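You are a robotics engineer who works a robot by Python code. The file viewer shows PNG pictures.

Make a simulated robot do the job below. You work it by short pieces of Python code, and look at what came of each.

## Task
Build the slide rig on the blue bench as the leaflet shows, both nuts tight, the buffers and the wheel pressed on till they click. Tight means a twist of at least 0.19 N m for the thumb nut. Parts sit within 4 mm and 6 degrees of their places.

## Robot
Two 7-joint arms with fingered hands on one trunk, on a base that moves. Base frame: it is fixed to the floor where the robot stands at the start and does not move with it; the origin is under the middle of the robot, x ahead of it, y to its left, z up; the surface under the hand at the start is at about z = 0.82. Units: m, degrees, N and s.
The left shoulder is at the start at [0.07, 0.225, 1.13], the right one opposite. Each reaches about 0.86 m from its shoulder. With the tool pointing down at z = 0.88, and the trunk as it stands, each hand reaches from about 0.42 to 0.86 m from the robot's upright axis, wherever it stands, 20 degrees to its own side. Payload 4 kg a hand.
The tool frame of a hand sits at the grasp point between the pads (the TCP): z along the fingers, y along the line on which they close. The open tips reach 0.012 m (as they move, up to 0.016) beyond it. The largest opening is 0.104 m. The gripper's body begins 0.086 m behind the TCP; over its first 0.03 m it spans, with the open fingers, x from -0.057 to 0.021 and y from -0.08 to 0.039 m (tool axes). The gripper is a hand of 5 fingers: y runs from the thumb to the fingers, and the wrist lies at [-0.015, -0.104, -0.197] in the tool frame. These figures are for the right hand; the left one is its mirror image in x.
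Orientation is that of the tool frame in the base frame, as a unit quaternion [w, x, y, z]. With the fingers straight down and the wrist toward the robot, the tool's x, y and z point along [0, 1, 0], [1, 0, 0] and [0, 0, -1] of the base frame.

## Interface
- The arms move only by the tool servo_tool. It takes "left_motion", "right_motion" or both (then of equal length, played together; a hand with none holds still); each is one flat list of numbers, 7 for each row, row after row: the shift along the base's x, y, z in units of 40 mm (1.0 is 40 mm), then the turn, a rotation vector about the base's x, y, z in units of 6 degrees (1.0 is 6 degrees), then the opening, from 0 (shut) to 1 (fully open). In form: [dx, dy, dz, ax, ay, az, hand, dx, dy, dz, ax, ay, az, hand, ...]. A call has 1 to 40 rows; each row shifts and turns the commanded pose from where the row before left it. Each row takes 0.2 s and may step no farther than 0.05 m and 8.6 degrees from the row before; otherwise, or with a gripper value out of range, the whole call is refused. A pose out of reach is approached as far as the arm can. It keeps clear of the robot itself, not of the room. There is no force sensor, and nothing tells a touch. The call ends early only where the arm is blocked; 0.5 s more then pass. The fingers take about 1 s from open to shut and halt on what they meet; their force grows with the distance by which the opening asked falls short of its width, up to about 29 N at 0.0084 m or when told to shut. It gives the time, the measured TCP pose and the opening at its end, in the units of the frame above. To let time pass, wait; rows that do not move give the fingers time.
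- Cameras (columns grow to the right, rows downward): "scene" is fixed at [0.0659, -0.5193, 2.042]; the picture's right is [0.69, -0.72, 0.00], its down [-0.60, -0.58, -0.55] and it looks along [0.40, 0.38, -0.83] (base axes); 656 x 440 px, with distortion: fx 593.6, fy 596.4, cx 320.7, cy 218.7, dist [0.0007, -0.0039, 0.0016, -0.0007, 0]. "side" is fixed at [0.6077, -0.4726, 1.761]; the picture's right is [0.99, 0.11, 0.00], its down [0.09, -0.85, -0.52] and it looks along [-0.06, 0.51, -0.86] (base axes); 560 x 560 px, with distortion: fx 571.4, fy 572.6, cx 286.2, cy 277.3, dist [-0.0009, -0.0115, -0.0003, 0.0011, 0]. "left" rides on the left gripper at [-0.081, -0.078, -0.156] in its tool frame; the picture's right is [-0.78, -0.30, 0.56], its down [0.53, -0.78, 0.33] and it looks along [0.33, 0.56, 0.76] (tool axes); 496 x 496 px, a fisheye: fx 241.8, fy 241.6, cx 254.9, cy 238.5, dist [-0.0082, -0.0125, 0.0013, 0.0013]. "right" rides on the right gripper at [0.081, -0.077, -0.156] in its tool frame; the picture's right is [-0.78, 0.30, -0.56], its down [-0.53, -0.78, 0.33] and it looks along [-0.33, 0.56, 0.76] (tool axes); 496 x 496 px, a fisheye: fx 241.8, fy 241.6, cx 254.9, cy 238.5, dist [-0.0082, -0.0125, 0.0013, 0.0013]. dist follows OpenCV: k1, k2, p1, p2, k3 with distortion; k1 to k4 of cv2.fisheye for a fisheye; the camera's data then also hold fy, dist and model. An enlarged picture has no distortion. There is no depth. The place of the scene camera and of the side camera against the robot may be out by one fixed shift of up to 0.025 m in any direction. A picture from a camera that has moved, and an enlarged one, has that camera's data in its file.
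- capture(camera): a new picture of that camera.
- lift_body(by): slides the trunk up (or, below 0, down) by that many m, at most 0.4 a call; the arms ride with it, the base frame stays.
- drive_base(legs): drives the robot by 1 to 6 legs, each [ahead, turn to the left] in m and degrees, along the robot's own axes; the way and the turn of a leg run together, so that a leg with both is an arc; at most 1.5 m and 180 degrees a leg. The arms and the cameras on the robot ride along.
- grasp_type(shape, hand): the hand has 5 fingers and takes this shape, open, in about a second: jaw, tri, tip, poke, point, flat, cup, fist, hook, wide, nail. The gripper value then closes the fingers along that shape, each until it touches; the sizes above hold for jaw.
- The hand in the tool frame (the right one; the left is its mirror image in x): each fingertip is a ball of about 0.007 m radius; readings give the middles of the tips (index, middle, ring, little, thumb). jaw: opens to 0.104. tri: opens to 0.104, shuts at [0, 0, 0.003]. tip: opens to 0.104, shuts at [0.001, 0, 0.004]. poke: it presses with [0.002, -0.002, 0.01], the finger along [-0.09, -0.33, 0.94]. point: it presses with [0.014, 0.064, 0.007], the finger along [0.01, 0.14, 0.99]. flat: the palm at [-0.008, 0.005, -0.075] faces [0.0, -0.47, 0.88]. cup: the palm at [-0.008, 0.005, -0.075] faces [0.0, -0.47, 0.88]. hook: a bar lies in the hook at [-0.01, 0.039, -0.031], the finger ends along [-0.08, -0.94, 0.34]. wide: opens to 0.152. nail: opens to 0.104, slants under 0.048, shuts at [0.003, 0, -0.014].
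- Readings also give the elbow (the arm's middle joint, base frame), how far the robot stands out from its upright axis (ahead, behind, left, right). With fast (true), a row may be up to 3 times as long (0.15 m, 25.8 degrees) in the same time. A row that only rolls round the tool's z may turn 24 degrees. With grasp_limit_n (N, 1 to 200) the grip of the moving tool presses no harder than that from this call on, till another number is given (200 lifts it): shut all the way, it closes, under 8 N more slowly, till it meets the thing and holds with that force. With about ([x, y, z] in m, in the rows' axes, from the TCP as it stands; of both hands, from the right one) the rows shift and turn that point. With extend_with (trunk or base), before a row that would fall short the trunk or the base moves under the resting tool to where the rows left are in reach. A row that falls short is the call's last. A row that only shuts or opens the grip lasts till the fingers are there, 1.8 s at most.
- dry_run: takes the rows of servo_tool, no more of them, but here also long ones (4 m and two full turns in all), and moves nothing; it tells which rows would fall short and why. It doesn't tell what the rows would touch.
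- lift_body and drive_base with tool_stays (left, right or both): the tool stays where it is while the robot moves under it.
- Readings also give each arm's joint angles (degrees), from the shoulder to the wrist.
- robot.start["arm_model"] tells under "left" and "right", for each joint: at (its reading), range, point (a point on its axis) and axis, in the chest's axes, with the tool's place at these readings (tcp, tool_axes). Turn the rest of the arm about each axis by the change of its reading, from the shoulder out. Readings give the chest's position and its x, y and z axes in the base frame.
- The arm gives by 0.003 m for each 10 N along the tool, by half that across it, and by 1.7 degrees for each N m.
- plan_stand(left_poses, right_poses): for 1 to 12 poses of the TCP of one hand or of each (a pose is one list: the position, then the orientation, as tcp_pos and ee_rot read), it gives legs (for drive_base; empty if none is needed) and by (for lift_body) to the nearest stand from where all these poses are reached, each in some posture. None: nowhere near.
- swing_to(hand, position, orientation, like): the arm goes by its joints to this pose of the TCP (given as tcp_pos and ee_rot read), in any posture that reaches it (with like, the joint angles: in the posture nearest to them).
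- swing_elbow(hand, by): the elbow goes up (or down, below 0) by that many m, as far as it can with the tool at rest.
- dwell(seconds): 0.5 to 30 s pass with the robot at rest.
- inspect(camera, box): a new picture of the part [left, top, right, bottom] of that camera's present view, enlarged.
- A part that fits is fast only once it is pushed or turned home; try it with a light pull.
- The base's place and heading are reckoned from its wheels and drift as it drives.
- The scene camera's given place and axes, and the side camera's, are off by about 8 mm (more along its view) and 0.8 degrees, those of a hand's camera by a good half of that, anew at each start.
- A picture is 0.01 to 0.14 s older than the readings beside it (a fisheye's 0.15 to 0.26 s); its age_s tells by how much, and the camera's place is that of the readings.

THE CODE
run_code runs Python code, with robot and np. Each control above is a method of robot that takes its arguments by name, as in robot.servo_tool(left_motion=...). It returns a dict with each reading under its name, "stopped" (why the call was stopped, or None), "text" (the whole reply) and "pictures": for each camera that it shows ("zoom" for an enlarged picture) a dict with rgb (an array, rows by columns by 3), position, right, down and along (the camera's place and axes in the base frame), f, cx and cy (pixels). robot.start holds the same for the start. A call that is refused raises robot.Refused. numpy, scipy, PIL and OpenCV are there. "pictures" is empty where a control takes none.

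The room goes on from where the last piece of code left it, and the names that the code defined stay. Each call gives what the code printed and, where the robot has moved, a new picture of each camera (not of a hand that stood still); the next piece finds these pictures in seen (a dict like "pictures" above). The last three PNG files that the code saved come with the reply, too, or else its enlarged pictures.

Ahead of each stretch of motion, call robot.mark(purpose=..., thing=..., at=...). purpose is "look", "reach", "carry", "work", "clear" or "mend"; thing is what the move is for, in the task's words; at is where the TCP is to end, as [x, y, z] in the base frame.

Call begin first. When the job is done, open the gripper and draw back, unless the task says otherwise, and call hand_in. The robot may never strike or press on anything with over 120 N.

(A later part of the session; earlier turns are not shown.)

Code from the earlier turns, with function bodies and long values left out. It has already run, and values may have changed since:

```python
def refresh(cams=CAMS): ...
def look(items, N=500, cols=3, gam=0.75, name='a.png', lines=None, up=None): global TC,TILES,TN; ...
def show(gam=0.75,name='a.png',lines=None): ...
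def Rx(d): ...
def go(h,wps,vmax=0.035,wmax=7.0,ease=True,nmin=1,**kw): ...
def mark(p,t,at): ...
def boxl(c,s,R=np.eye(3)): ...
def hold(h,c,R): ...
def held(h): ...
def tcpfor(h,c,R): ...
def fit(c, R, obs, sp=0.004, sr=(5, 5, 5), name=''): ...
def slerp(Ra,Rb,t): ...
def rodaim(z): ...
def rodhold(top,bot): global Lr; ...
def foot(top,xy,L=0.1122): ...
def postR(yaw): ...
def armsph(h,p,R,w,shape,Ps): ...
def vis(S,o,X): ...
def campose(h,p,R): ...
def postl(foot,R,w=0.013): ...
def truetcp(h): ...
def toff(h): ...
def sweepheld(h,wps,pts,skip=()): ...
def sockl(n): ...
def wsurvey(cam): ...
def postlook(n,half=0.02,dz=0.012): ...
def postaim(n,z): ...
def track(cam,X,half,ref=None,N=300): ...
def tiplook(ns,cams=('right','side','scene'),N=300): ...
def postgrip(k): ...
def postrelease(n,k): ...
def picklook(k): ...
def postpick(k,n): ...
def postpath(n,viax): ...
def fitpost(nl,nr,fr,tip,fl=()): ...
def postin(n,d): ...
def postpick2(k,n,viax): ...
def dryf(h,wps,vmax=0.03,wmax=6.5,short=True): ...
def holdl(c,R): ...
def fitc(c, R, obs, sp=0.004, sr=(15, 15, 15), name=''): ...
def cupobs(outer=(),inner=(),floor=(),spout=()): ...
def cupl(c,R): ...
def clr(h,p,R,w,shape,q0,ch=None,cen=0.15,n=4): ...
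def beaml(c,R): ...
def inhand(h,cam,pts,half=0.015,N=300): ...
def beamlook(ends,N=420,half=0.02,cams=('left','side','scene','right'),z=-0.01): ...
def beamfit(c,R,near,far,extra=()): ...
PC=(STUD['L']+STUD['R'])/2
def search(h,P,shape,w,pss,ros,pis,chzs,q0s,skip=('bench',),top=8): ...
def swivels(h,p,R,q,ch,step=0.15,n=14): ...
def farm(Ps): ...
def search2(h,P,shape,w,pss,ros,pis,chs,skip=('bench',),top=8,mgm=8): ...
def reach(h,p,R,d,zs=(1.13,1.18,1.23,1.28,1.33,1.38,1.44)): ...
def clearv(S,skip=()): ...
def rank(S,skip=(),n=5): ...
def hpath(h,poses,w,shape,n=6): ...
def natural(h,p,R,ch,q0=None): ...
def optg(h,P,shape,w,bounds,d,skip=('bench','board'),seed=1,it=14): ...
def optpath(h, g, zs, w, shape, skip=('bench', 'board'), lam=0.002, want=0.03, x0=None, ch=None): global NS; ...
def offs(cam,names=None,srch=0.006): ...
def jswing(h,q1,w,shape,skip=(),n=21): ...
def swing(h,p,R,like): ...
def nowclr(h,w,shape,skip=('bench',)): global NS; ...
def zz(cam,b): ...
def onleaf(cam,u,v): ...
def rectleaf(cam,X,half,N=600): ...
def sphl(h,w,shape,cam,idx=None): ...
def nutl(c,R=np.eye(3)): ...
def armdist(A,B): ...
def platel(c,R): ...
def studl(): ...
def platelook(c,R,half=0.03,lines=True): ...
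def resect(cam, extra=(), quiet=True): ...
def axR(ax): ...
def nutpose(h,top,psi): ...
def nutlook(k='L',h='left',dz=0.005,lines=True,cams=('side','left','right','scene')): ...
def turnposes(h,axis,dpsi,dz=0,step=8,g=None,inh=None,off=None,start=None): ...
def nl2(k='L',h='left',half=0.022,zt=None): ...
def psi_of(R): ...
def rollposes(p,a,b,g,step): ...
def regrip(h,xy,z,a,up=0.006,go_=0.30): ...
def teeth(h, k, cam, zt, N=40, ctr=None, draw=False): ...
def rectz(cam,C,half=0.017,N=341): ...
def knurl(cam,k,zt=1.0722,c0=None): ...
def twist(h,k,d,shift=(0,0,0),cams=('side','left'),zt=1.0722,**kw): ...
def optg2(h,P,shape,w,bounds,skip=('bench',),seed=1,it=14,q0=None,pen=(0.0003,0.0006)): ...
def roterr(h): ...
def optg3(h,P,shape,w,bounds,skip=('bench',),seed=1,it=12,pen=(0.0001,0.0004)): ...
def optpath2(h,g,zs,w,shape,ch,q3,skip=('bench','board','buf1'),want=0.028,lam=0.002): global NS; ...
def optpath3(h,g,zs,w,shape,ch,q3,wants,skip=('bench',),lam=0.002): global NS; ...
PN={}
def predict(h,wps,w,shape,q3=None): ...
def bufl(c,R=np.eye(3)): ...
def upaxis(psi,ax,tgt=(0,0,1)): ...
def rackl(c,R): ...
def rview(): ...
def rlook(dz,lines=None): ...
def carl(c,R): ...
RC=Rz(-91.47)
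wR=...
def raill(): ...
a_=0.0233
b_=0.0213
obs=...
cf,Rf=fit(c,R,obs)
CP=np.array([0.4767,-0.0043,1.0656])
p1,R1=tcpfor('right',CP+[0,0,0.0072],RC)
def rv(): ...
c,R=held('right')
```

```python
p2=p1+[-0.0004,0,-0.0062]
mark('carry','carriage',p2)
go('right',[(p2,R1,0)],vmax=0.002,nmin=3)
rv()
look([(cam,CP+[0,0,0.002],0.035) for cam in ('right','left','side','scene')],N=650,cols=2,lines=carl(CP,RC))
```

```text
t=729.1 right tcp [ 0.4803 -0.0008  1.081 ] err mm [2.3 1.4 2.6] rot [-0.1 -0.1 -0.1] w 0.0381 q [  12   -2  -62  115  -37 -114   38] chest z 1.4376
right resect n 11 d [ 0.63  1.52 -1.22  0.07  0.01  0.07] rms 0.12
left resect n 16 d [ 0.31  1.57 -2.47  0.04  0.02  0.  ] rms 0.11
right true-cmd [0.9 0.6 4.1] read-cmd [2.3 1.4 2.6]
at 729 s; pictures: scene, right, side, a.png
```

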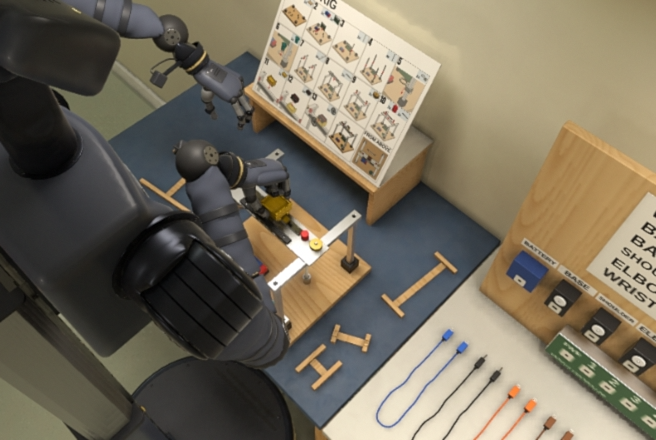

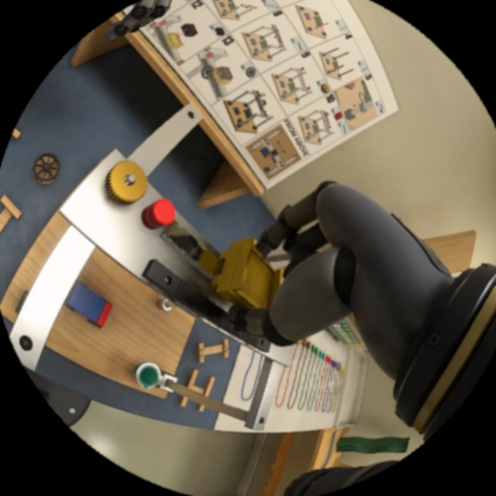

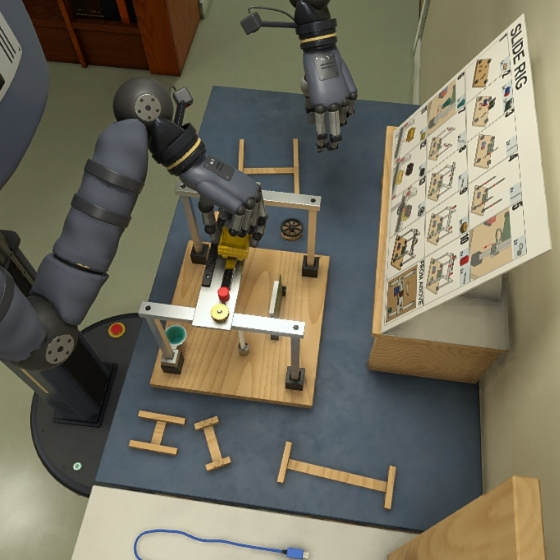

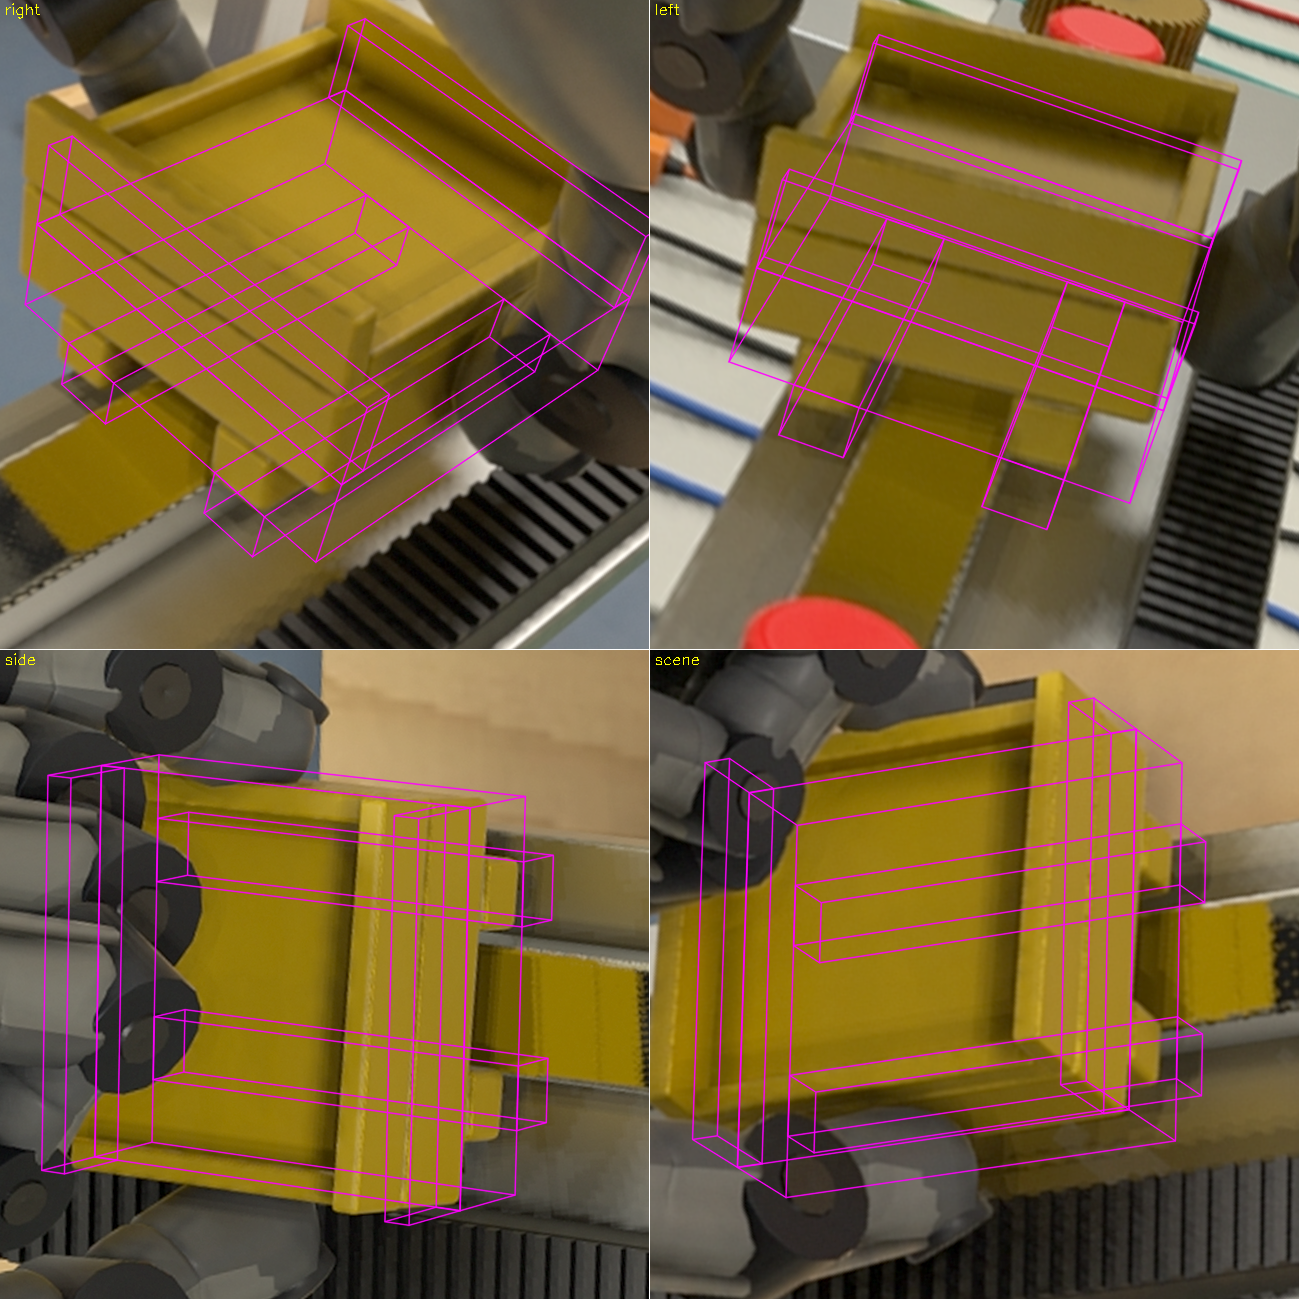

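```python
p3=p1+[-0.0014,-0.0008,-0.0005]
mark('mend','carriage',p3)
go('right',[(p3,R1,0)],vmax=0.003,nmin=2)
rv();c=CP+[0,0,0.0067]
look([(cam,c+[0,0,0.002],0.035) for cam in ('right','left','side','scene')],N=650,cols=2,lines=raill())
```

```text
t=730.3 right tcp [ 0.4774 -0.0012  1.0846] err mm [0.4 1.8 0.5] rot [-0.2  0.1  0.1] w 0.0377 q [  12   -2  -62  116  -37 -115   37] chest z 1.4388
right resect n 11 d [-0.88  0.71  1.35  0.03  0.01  0.1 ] rms 0.1
left resect n 16 d [ 0.34  1.7  -2.4   0.06  0.03  0.  ] rms 0.1
right true-cmd [0.1 0.1 0.1] read-cmd [0.4 1.8 0.5]
at 730 s; pictures: scene, side, a.png
```

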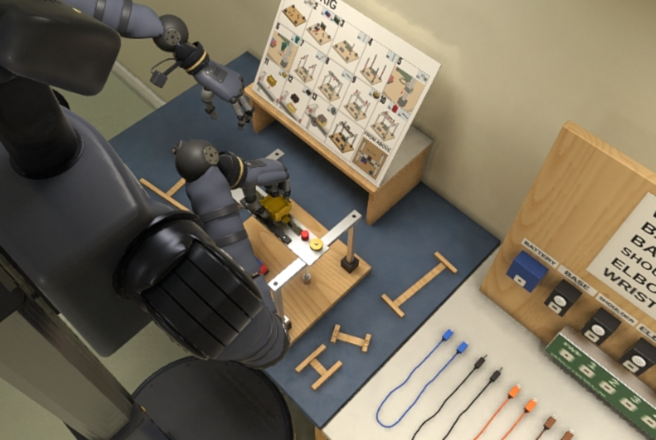

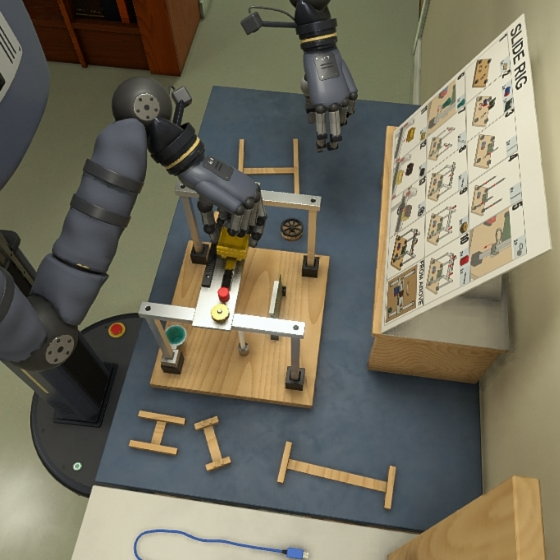

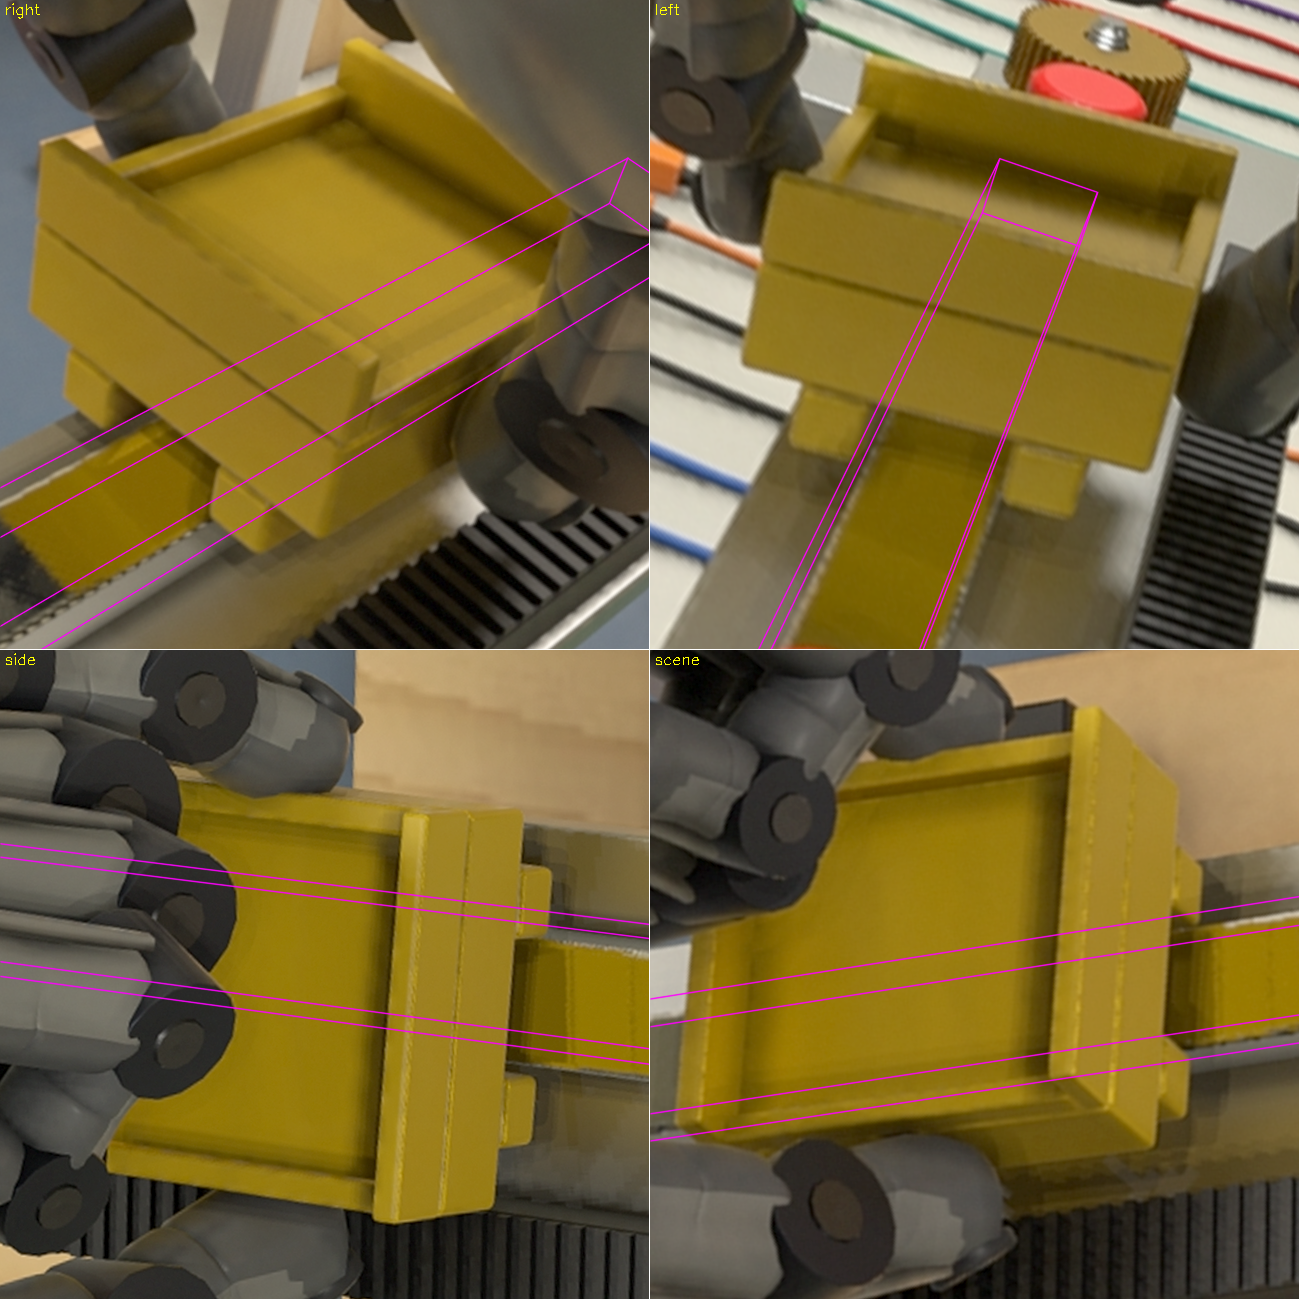

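```python
obs=[((42,146),(-a_,b_,0.021)),((360,366),(-a_,-b_,0.021)),((31,311),(-a_,b_,0)),((320,538),(-a_,-b_,0)),
((776,178),(-a_,b_,0.021)),((1192,290),(-a_,-b_,0.021)),((742,362),(-a_,b_,0)),((1148,471),(-a_,-b_,0)),((789,444),(-a_,0.0145,-0.006)),((853,461),(-a_,0.0076,-0.006)),((1003,501),(-a_,-0.0076,-0.006)),((1072,518),(-a_,-0.0145,-0.006)),
((424,813),(a_,b_,0.021)),((397,1222),(a_,-b_,0.021)),((523,812),(a_,b_,0)),((493,1208),(a_,-b_,0)),((552,869),(a_,0.0145,-0.006)),((547,934),(a_,0.0076,-0.006)),((536,1077),(a_,-0.0076,-0.006)),((530,1141),(a_,-0.0145,-0.006)),
((1098,708),(a_,b_,0.021)),((1073,1075),(a_,-b_,0.021)),((1177,783),(a_,b_,0)),((1155,1146),(a_,-b_,0))]
cf,Rf=fit(c,RC,obs)
print('runner corners',[((cf+Rf@[sx*a_,sy*0.0076,-0.006]-CP)@RC*1000).round(1).tolist() for sx in(-1,1) for sy in(-1,1)])
look([(cam,PN['bL']+[0,0,0.004],0.02) for cam in ('left','right')]+[(cam,PN['bR']+[0,0,0.004],0.02) for cam in ('side','scene')],N=460,cols=2,lines=bufl(PN['bR']+[0,0,0.008])+bufl(PN['bL']+[0,0,0.008]))
nowclr('right',0.043,'tip')
```

```text
fit [ 0.4755 -0.0034  1.0729] shift [-1.2  0.9  0.6] rot [ 1.9  4.8 -0.5] sd [0.1 0.1 0.1] [0.3 0.2 0.1] res [-0.  -0.3  0.3 -0.2 -0.  -0.1  0.   0.4 -0.3 -0.3  0.4 -0.4 -0.1 -0.   0.  -0.3 -0.1  0.3  0.1  0.4 -0.7 -0.1  0.3 -0.7 -0.2 -0.2  0.5 -0.3 -0.2  0.4  0.3
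 -0.2  0.4  0.6 -0.1  0.2 -0.3 -0.1 -0.   0.1  0.3  0.2  0.2 -0.3 -0.2  0.1 -0.2 -0.1 -0.2  0.2  0.2 -0.2  0.2  0.2  0.1  0.3  0.1  0.1  0.2  0.1  0.4 -0.2
  0.1  0.4 -0.   0.2 -0.2 -0.4 -0.3 -0.1 -0.1 -0.1]
runner corners [[-24.4, -9.1, 2.6], [-24.3, 6.1, 1.3], [22.1, -9.6, 1.2], [22.3, 5.6, -0.1]]
hand [(7, 'rack', 10), (16, 'top', 10), (19, 'rail', 10), (63, 'bufL', 1)] forearm [(71, 'beamR', 8), (74, 'psNR', 8)] elbow [0.2598, -0.1938, 1.1182]
at 730 s; pictures: a.png
```

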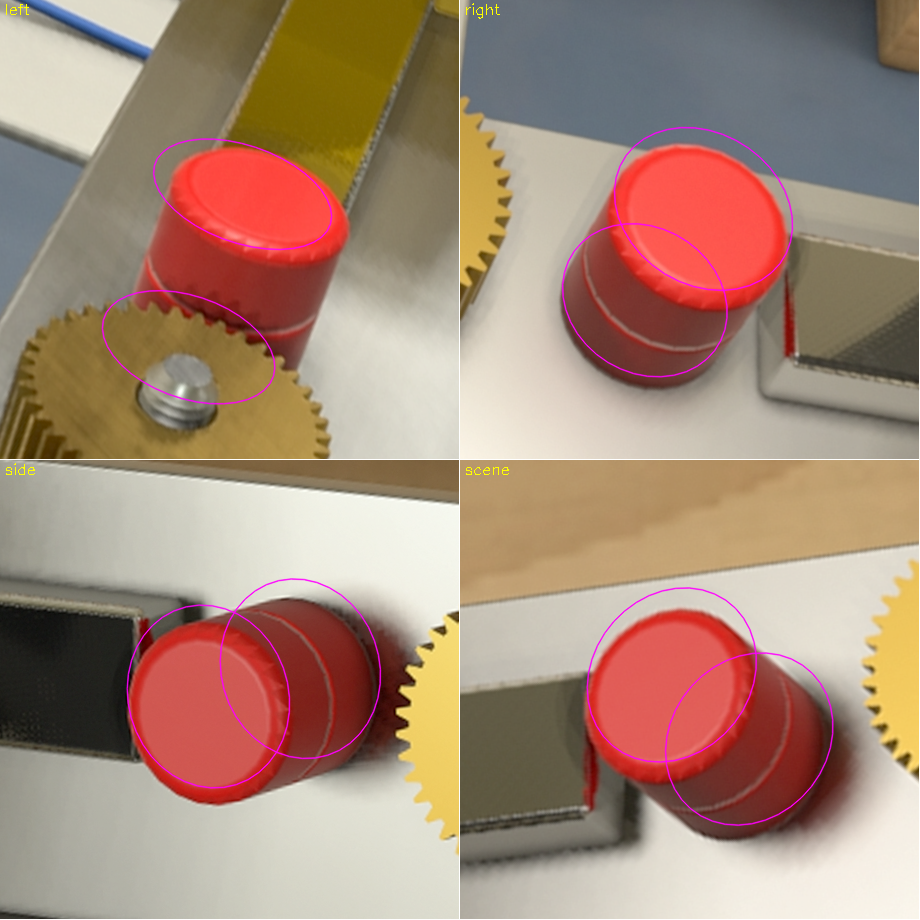

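```python
hold('right',cf,Rf)
p4,R4=tcpfor('right',CP+[-0.0019,0.0003,0.0040],RC)
print(p4-p3)
mark('carry','carriage',p4)
go('right',[(p4,R4,0)],vmax=0.0012,wmax=1.6,nmin=3)
rv();c,R=held('right')
look([(cam,c+[0,0,0.002],0.035) for cam in ('right','left','side','scene')],N=650,cols=2,lines=carl(c,R))
```

```text
[-0.0017 -0.0003 -0.0032]
t=731.5 right tcp [ 0.4763 -0.0044  1.0824] err mm [ 0.9 -1.2  1.5] rot [-0.1  0.3 -0.2] w 0.0377 q [  10   -1  -64  116  -44 -112   38] chest z 1.4388
right resect n 12 d [ 1.54  1.22 -0.85 -0.01 -0.28  0.14] rms 0.12
left resect n 16 d [ 0.07  0.42 -0.59 -0.04 -0.09 -0.02] rms 0.11
right true-cmd [-0.2 -0.7  1.6] read-cmd [ 0.9 -1.2  1.5]
at 732 s; pictures: scene, right, side, a.png
```

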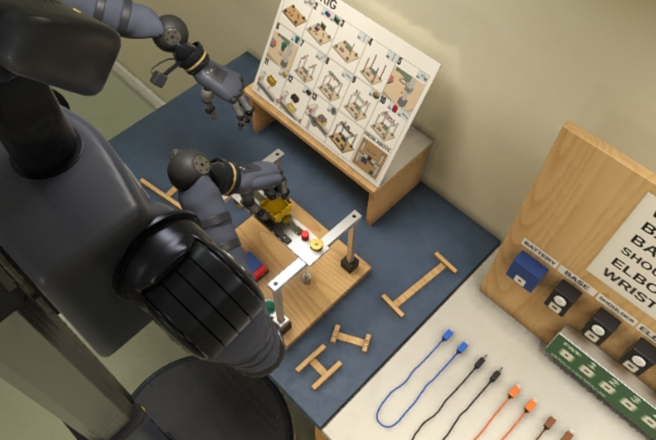

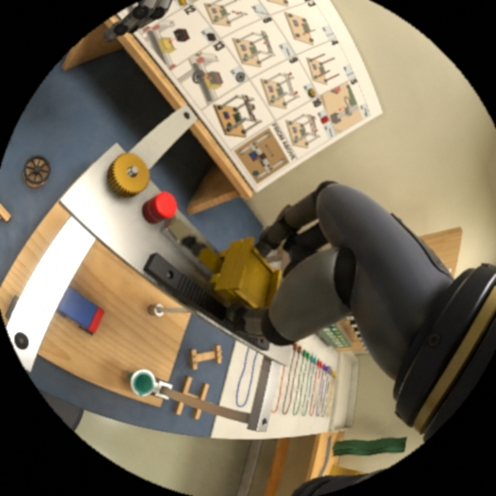

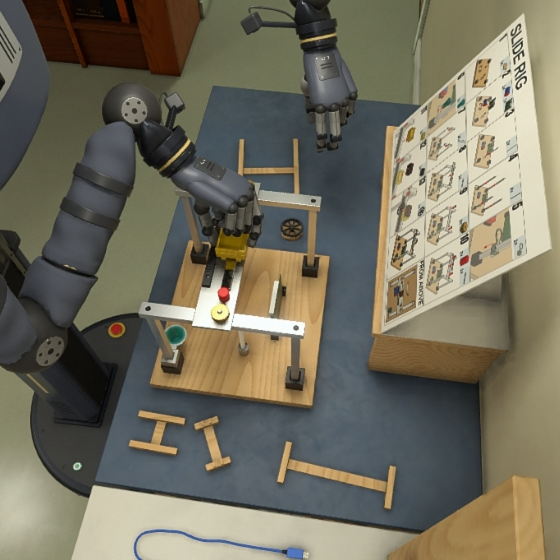

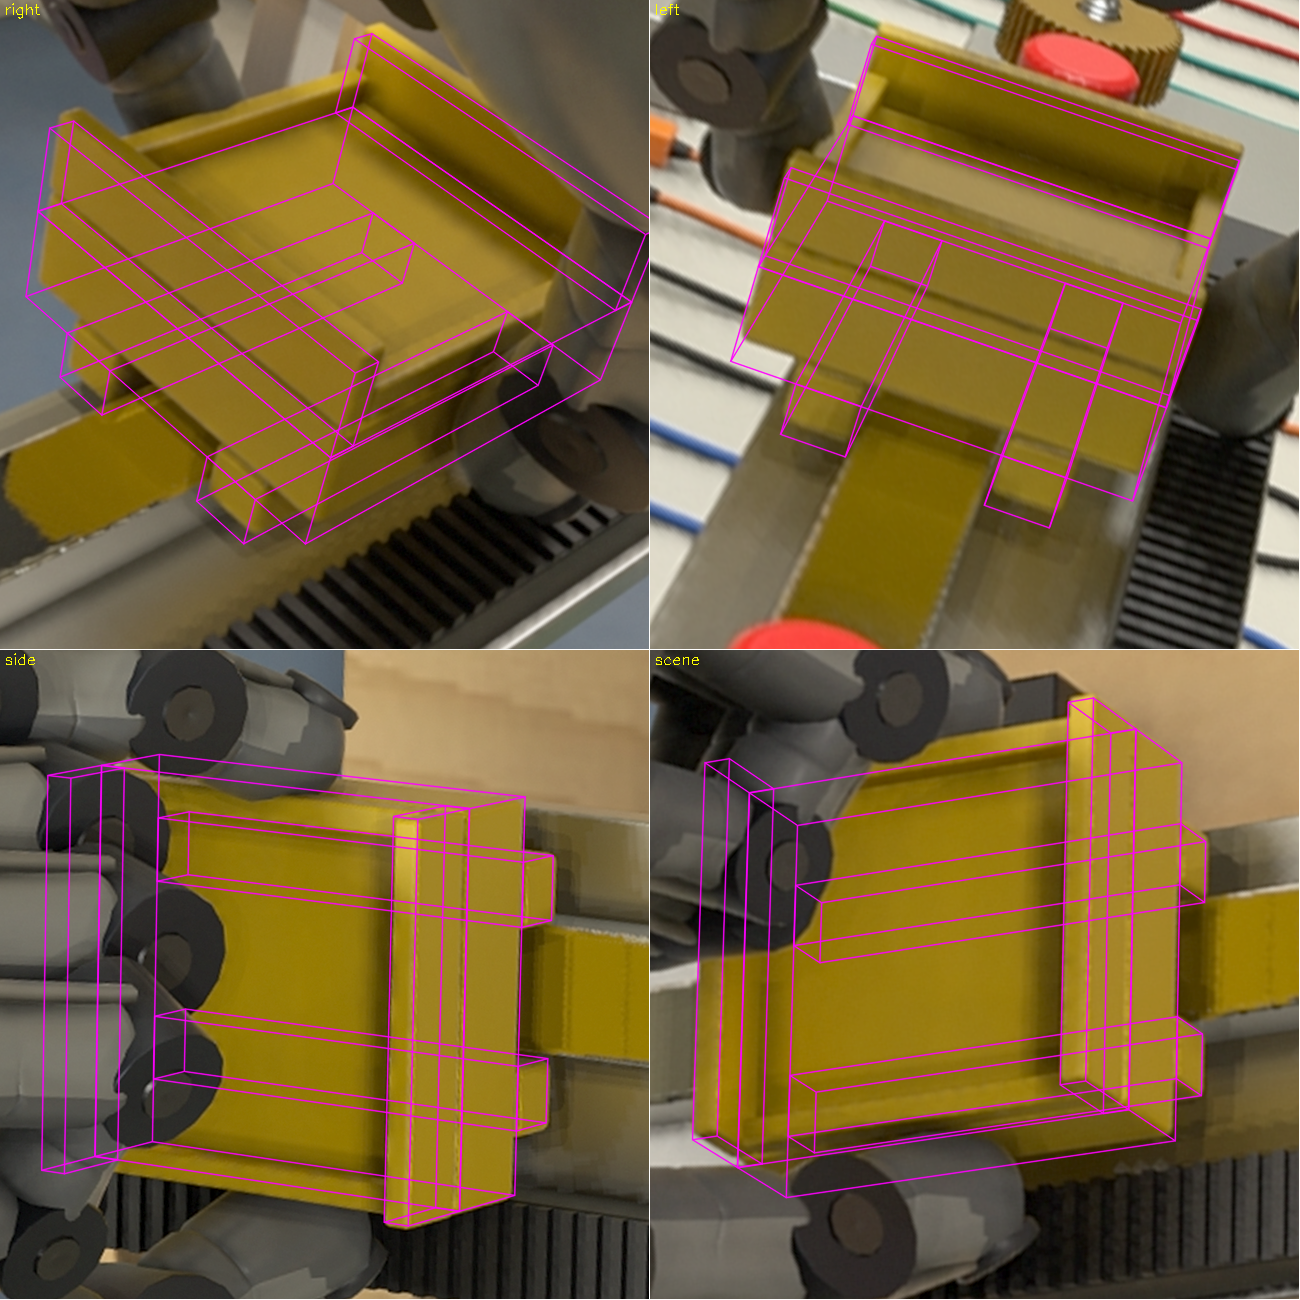

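```python
p5=p4+[0.0002,0,-0.004]
go('right',[(p5,R4,0)],vmax=0.0015,nmin=3)
rv();c=CP+[-0.001,0,0]
look([(cam,c+[0,0,0.002],0.035) for cam in ('right','left','side','scene')],N=650,cols=2,lines=carl(c,RC))
```

```text
t=732.9 right tcp [ 0.4777 -0.0024  1.0814] err mm [2.1 0.8 4.5] rot [-0.1  0.3 -0.3] w 0.0377 q [  10   -2  -64  115  -44 -111   38] chest z 1.4396
right resect n 12 d [-0.52  2.75 -1.19  0.07  0.05 -0.01] rms 0.11
left resect n 16 d [ 0.52 -0.18 -0.99 -0.03  0.01 -0.01] rms 0.11
right true-cmd [-0.5  0.5  4. ] read-cmd [2.1 0.8 4.5]
at 733 s; pictures: scene, side, a.png
```

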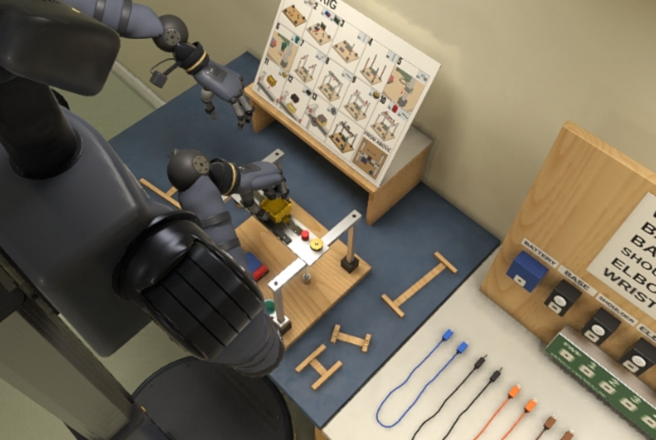

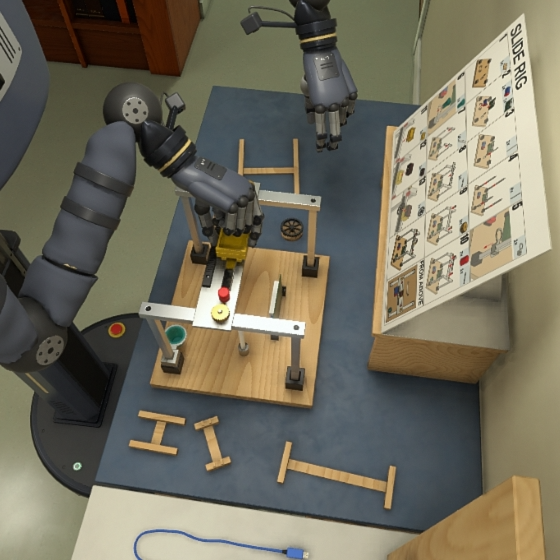

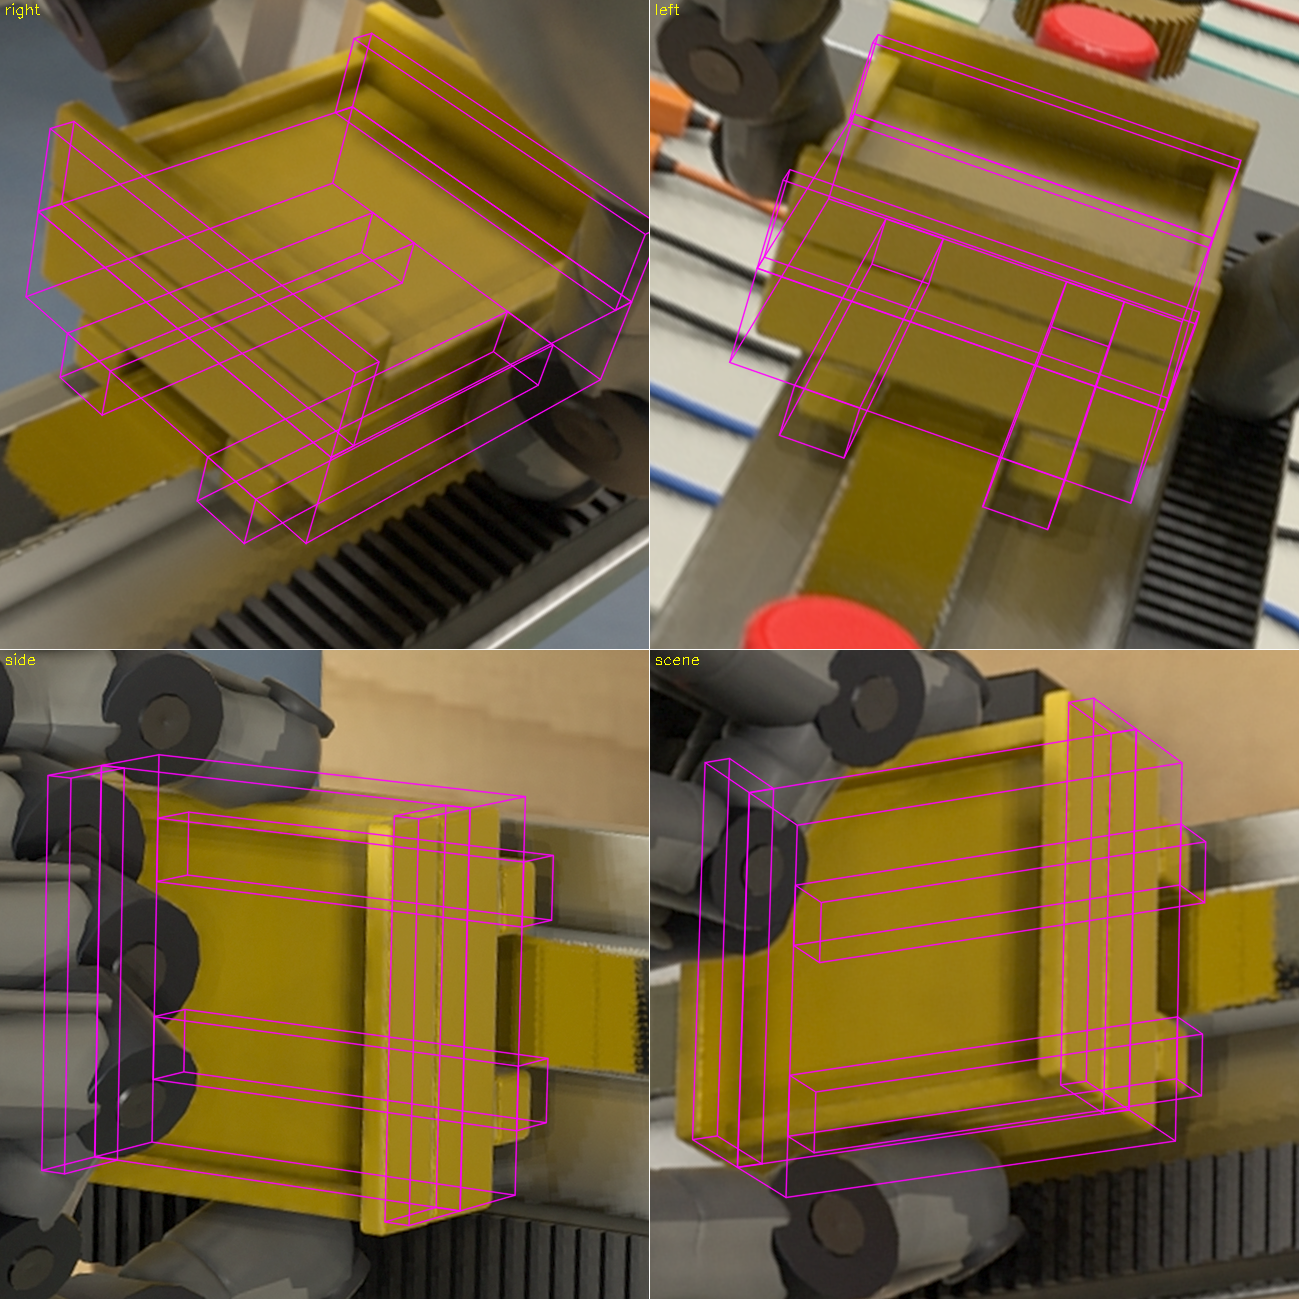

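```python
obs=[((58,109),(-a_,b_,0.021)),((371,343),(-a_,-b_,0.021)),((43,277),(-a_,b_,0)),((326,515),(-a_,-b_,0)),
((803,153),(-a_,b_,0.021)),((1218,290),(-a_,-b_,0.021)),((757,330),(-a_,b_,0)),((1157,467),(-a_,-b_,0)),((799,412),(-a_,0.0145,-0.006)),((1014,486),(-a_,-0.0076,-0.006)),((1076,505),(-a_,-0.0145,-0.006)),
((391,824),(a_,b_,0.021)),((384,1235),(a_,-b_,0.021)),((499,806),(a_,b_,0)),((491,1207),(a_,-b_,0)),((535,863),(a_,0.0145,-0.006)),((533,927),(a_,0.0076,-0.006)),((529,1073),(a_,-0.0076,-0.006)),((528,1137),(a_,-0.0145,-0.006)),
((1068,692),(a_,b_,0.021)),((1063,1074),(a_,-b_,0.021)),((1160,757),(a_,b_,0)),((1155,1133),(a_,-b_,0))]
cf,Rf=fit(c,RC,obs)
print('runner corners',[((cf+Rf@[sx*a_,sy*0.0076,-0.006]-CP)@RC*1000).round(1).tolist() for sx in(-1,1) for sy in(-1,1)])
look([('left',PN['bL']+[0,0,0.004],0.02),('side',PN['bR']+[0,0,0.004],0.02),('left',CP+[-0.02,0.01,0.002],0.022),('scene',CP+[-0.02,0,0.002],0.022)],N=550,cols=2,lines=bufl(PN['bR']+[0,0,0.008])+bufl(PN['bL']+[0,0,0.008]),gam=0.55)
```

```text
fit [ 0.4746 -0.0044  1.0696] shift [-1.1 -0.1  4. ] rot [-0.9  0.7  0.9] sd [0.1 0.2 0.1] [0.3 0.2 0.1] res [-0.  -0.2  0.2 -0.3 -0.3  0.1  0.2  0.4 -0.2 -0.3 -0.  -0.2 -0.2  0.  -0.1 -0.   0.  -0.1  0.1  0.4 -0.8  0.1  0.2 -0.4 -0.2 -0.1  0.3  0.8 -0.3  0.5  0.4
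 -0.2  0.4 -0.4 -0.   0.1  0.1  0.  -0.  -0.3 -0.2 -0.1  0.1 -0.2 -0.2 -0.4  0.4  0.3 -0.4  0.3  0.3  0.1  0.2  0.1  0.1  0.3  0.1  0.  -0.2 -0.1  0.4 -0.3
  0.  -0.1 -0.1 -0.1  0.1 -0.3 -0.1]
runner corners [[-22.9, -10.1, -2.3], [-23.2, 5.1, -2.5], [23.7, -9.4, -1.5], [23.4, 5.8, -1.7]]
at 733 s; pictures: a.png
```

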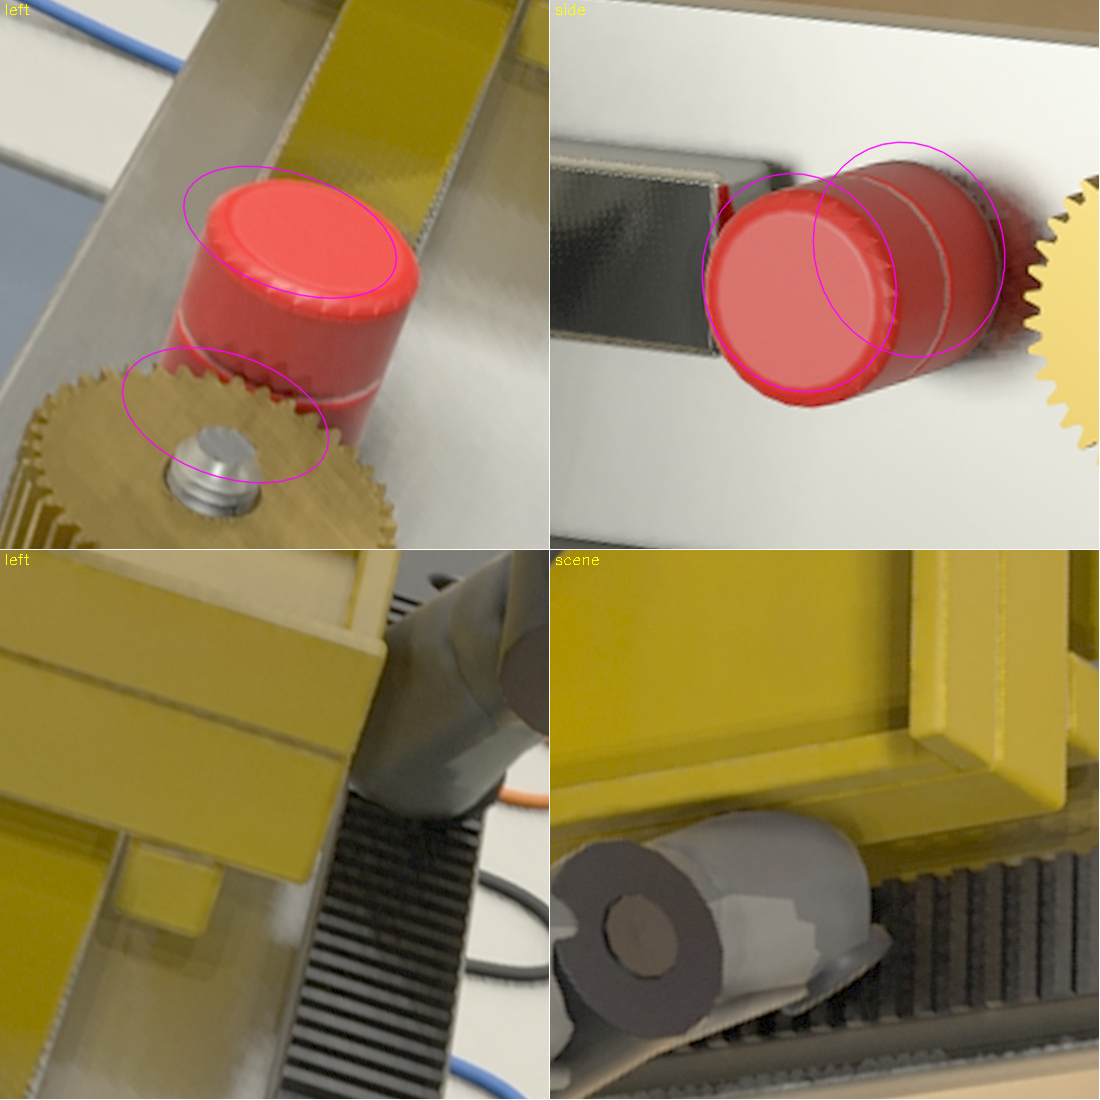

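```python
p6=p5+[0.0005,0,0.002];p7=p6+[0.0012,0,0.0012]
mark('clear','carriage',p7+[0,0,0.04])
go('right',[(p6,R4,0)],nmin=1,quiet=True)
go('right',[(p7,R4,0.47)],nmin=1)
rv()
look([(cam,CP+[0,0,0.002],0.035) for cam in ('right','left','side','scene')],N=650,cols=2,lines=carl(CP,RC))
```

```text
t=734.0 right tcp [ 0.479  -0.0022  1.0826] err mm [1.7 1.  2.5] rot [-0.2  0.2 -0.2] w 0.0431 q [  10   -2  -64  115  -44 -112   38] chest z 1.4396
right resect n 12 d [-0.43  1.11 -0.93 -0.03 -0.02 -0.  ] rms 0.11
left resect n 16 d [ 0.76 -0.23 -1.04 -0.03  0.02 -0.  ] rms 0.1
right true-cmd [-0.3 -0.2  1.6] read-cmd [1.7 1.  2.5]
at 734 s; pictures: scene, right, side, a.png
```

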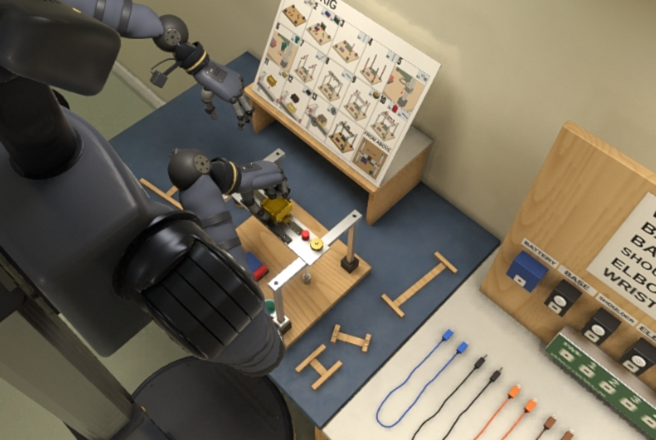

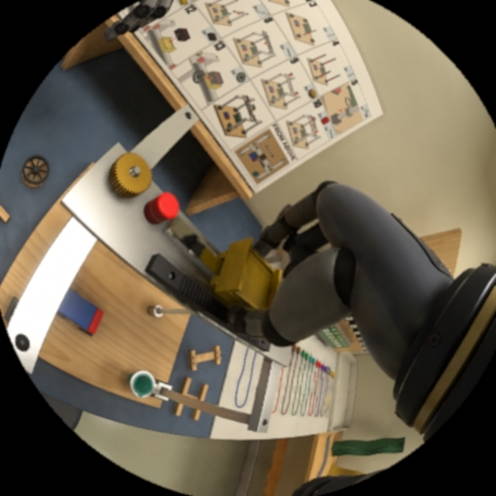

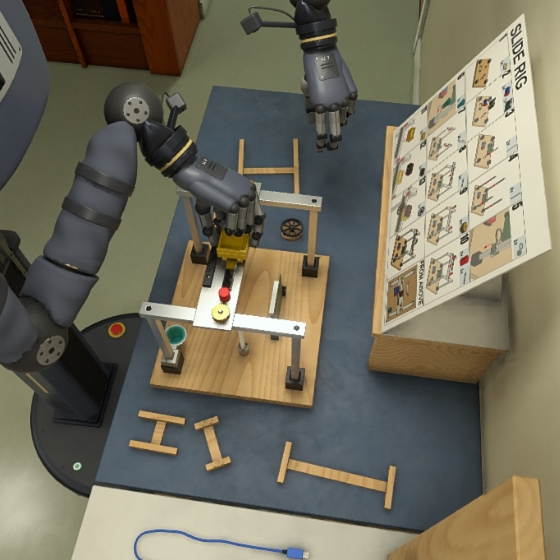

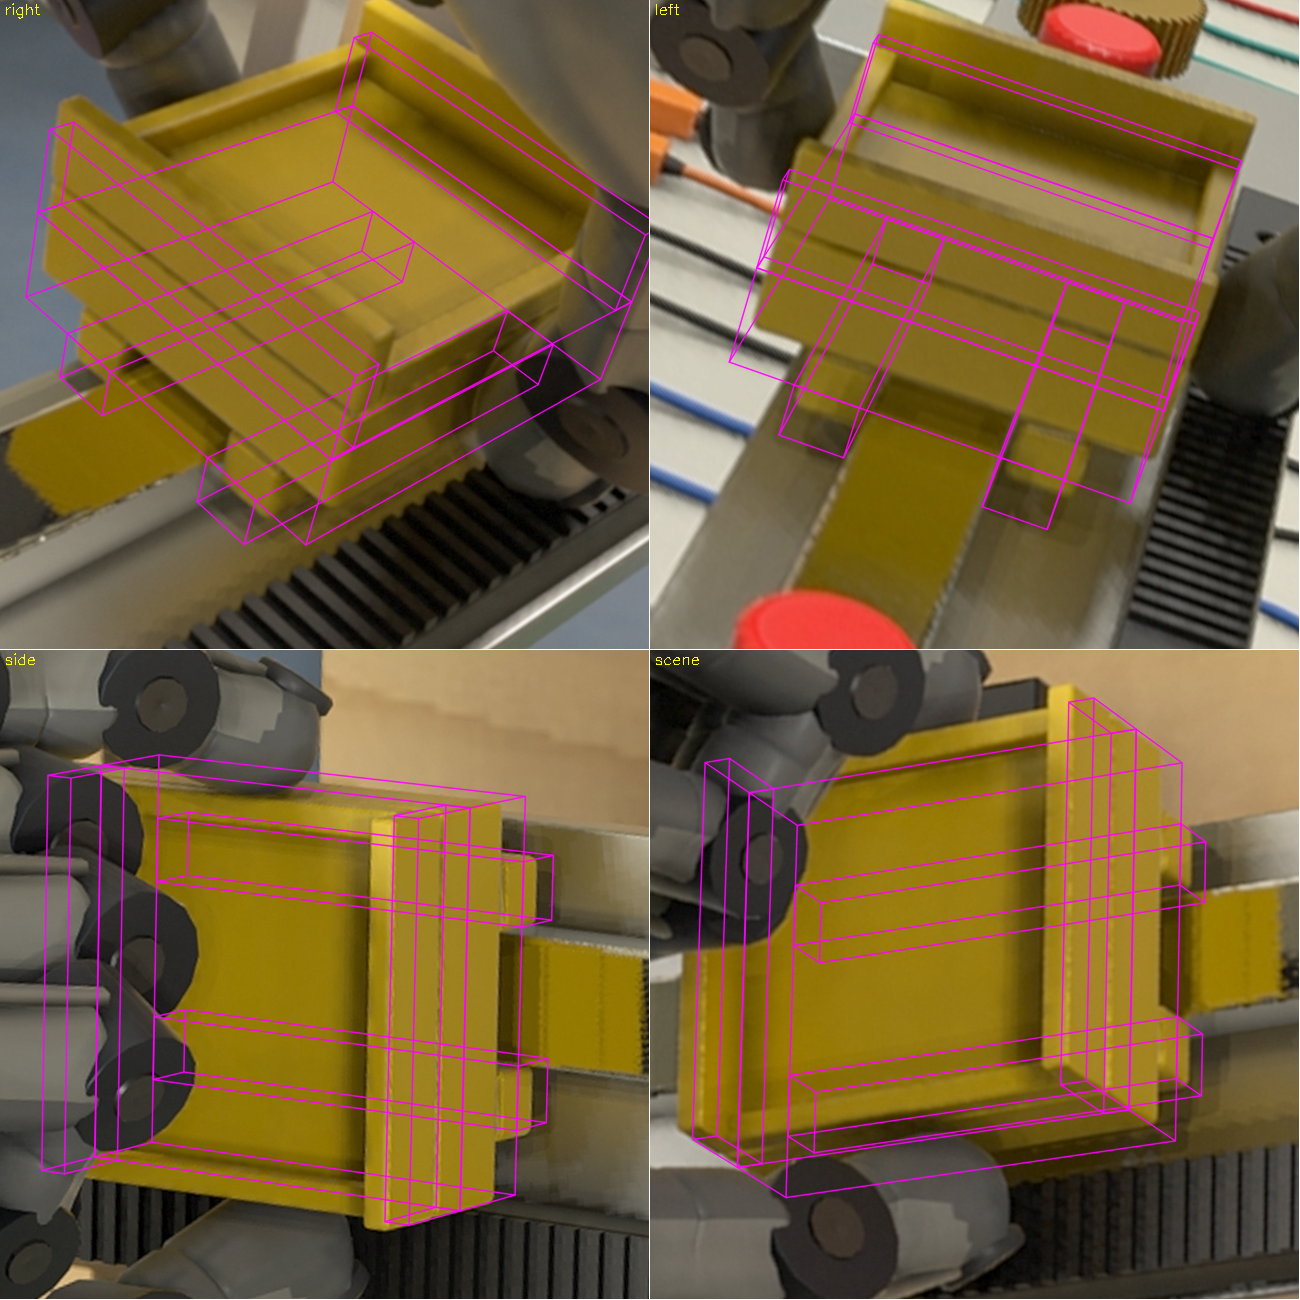

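```python
go('right',[(p7+[0,0,0.0005],R4,0.55)],nmin=2)
rv()
look([(cam,CP+[0,0,0.002],0.035) for cam in ('right','left','side','scene')],N=650,cols=2,lines=carl(CP,RC))
```

```text
t=735.1 right tcp [ 0.479  -0.0022  1.0828] err mm [1.7 1.  2.2] rot [-0.2  0.2 -0.2] w 0.0568 q [  10   -2  -64  115  -44 -111   38] chest z 1.4396
right resect n 12 d [-0.15  0.91 -0.73 -0.02  0.02  0.03] rms 0.1
left resect n 16 d [ 0.6  -0.21 -1.01 -0.03  0.02 -0.  ] rms 0.12
right true-cmd [ 0.1 -0.4  1.5] read-cmd [1.7 1.  2.2]
at 735 s; pictures: scene, right, side, a.png
```

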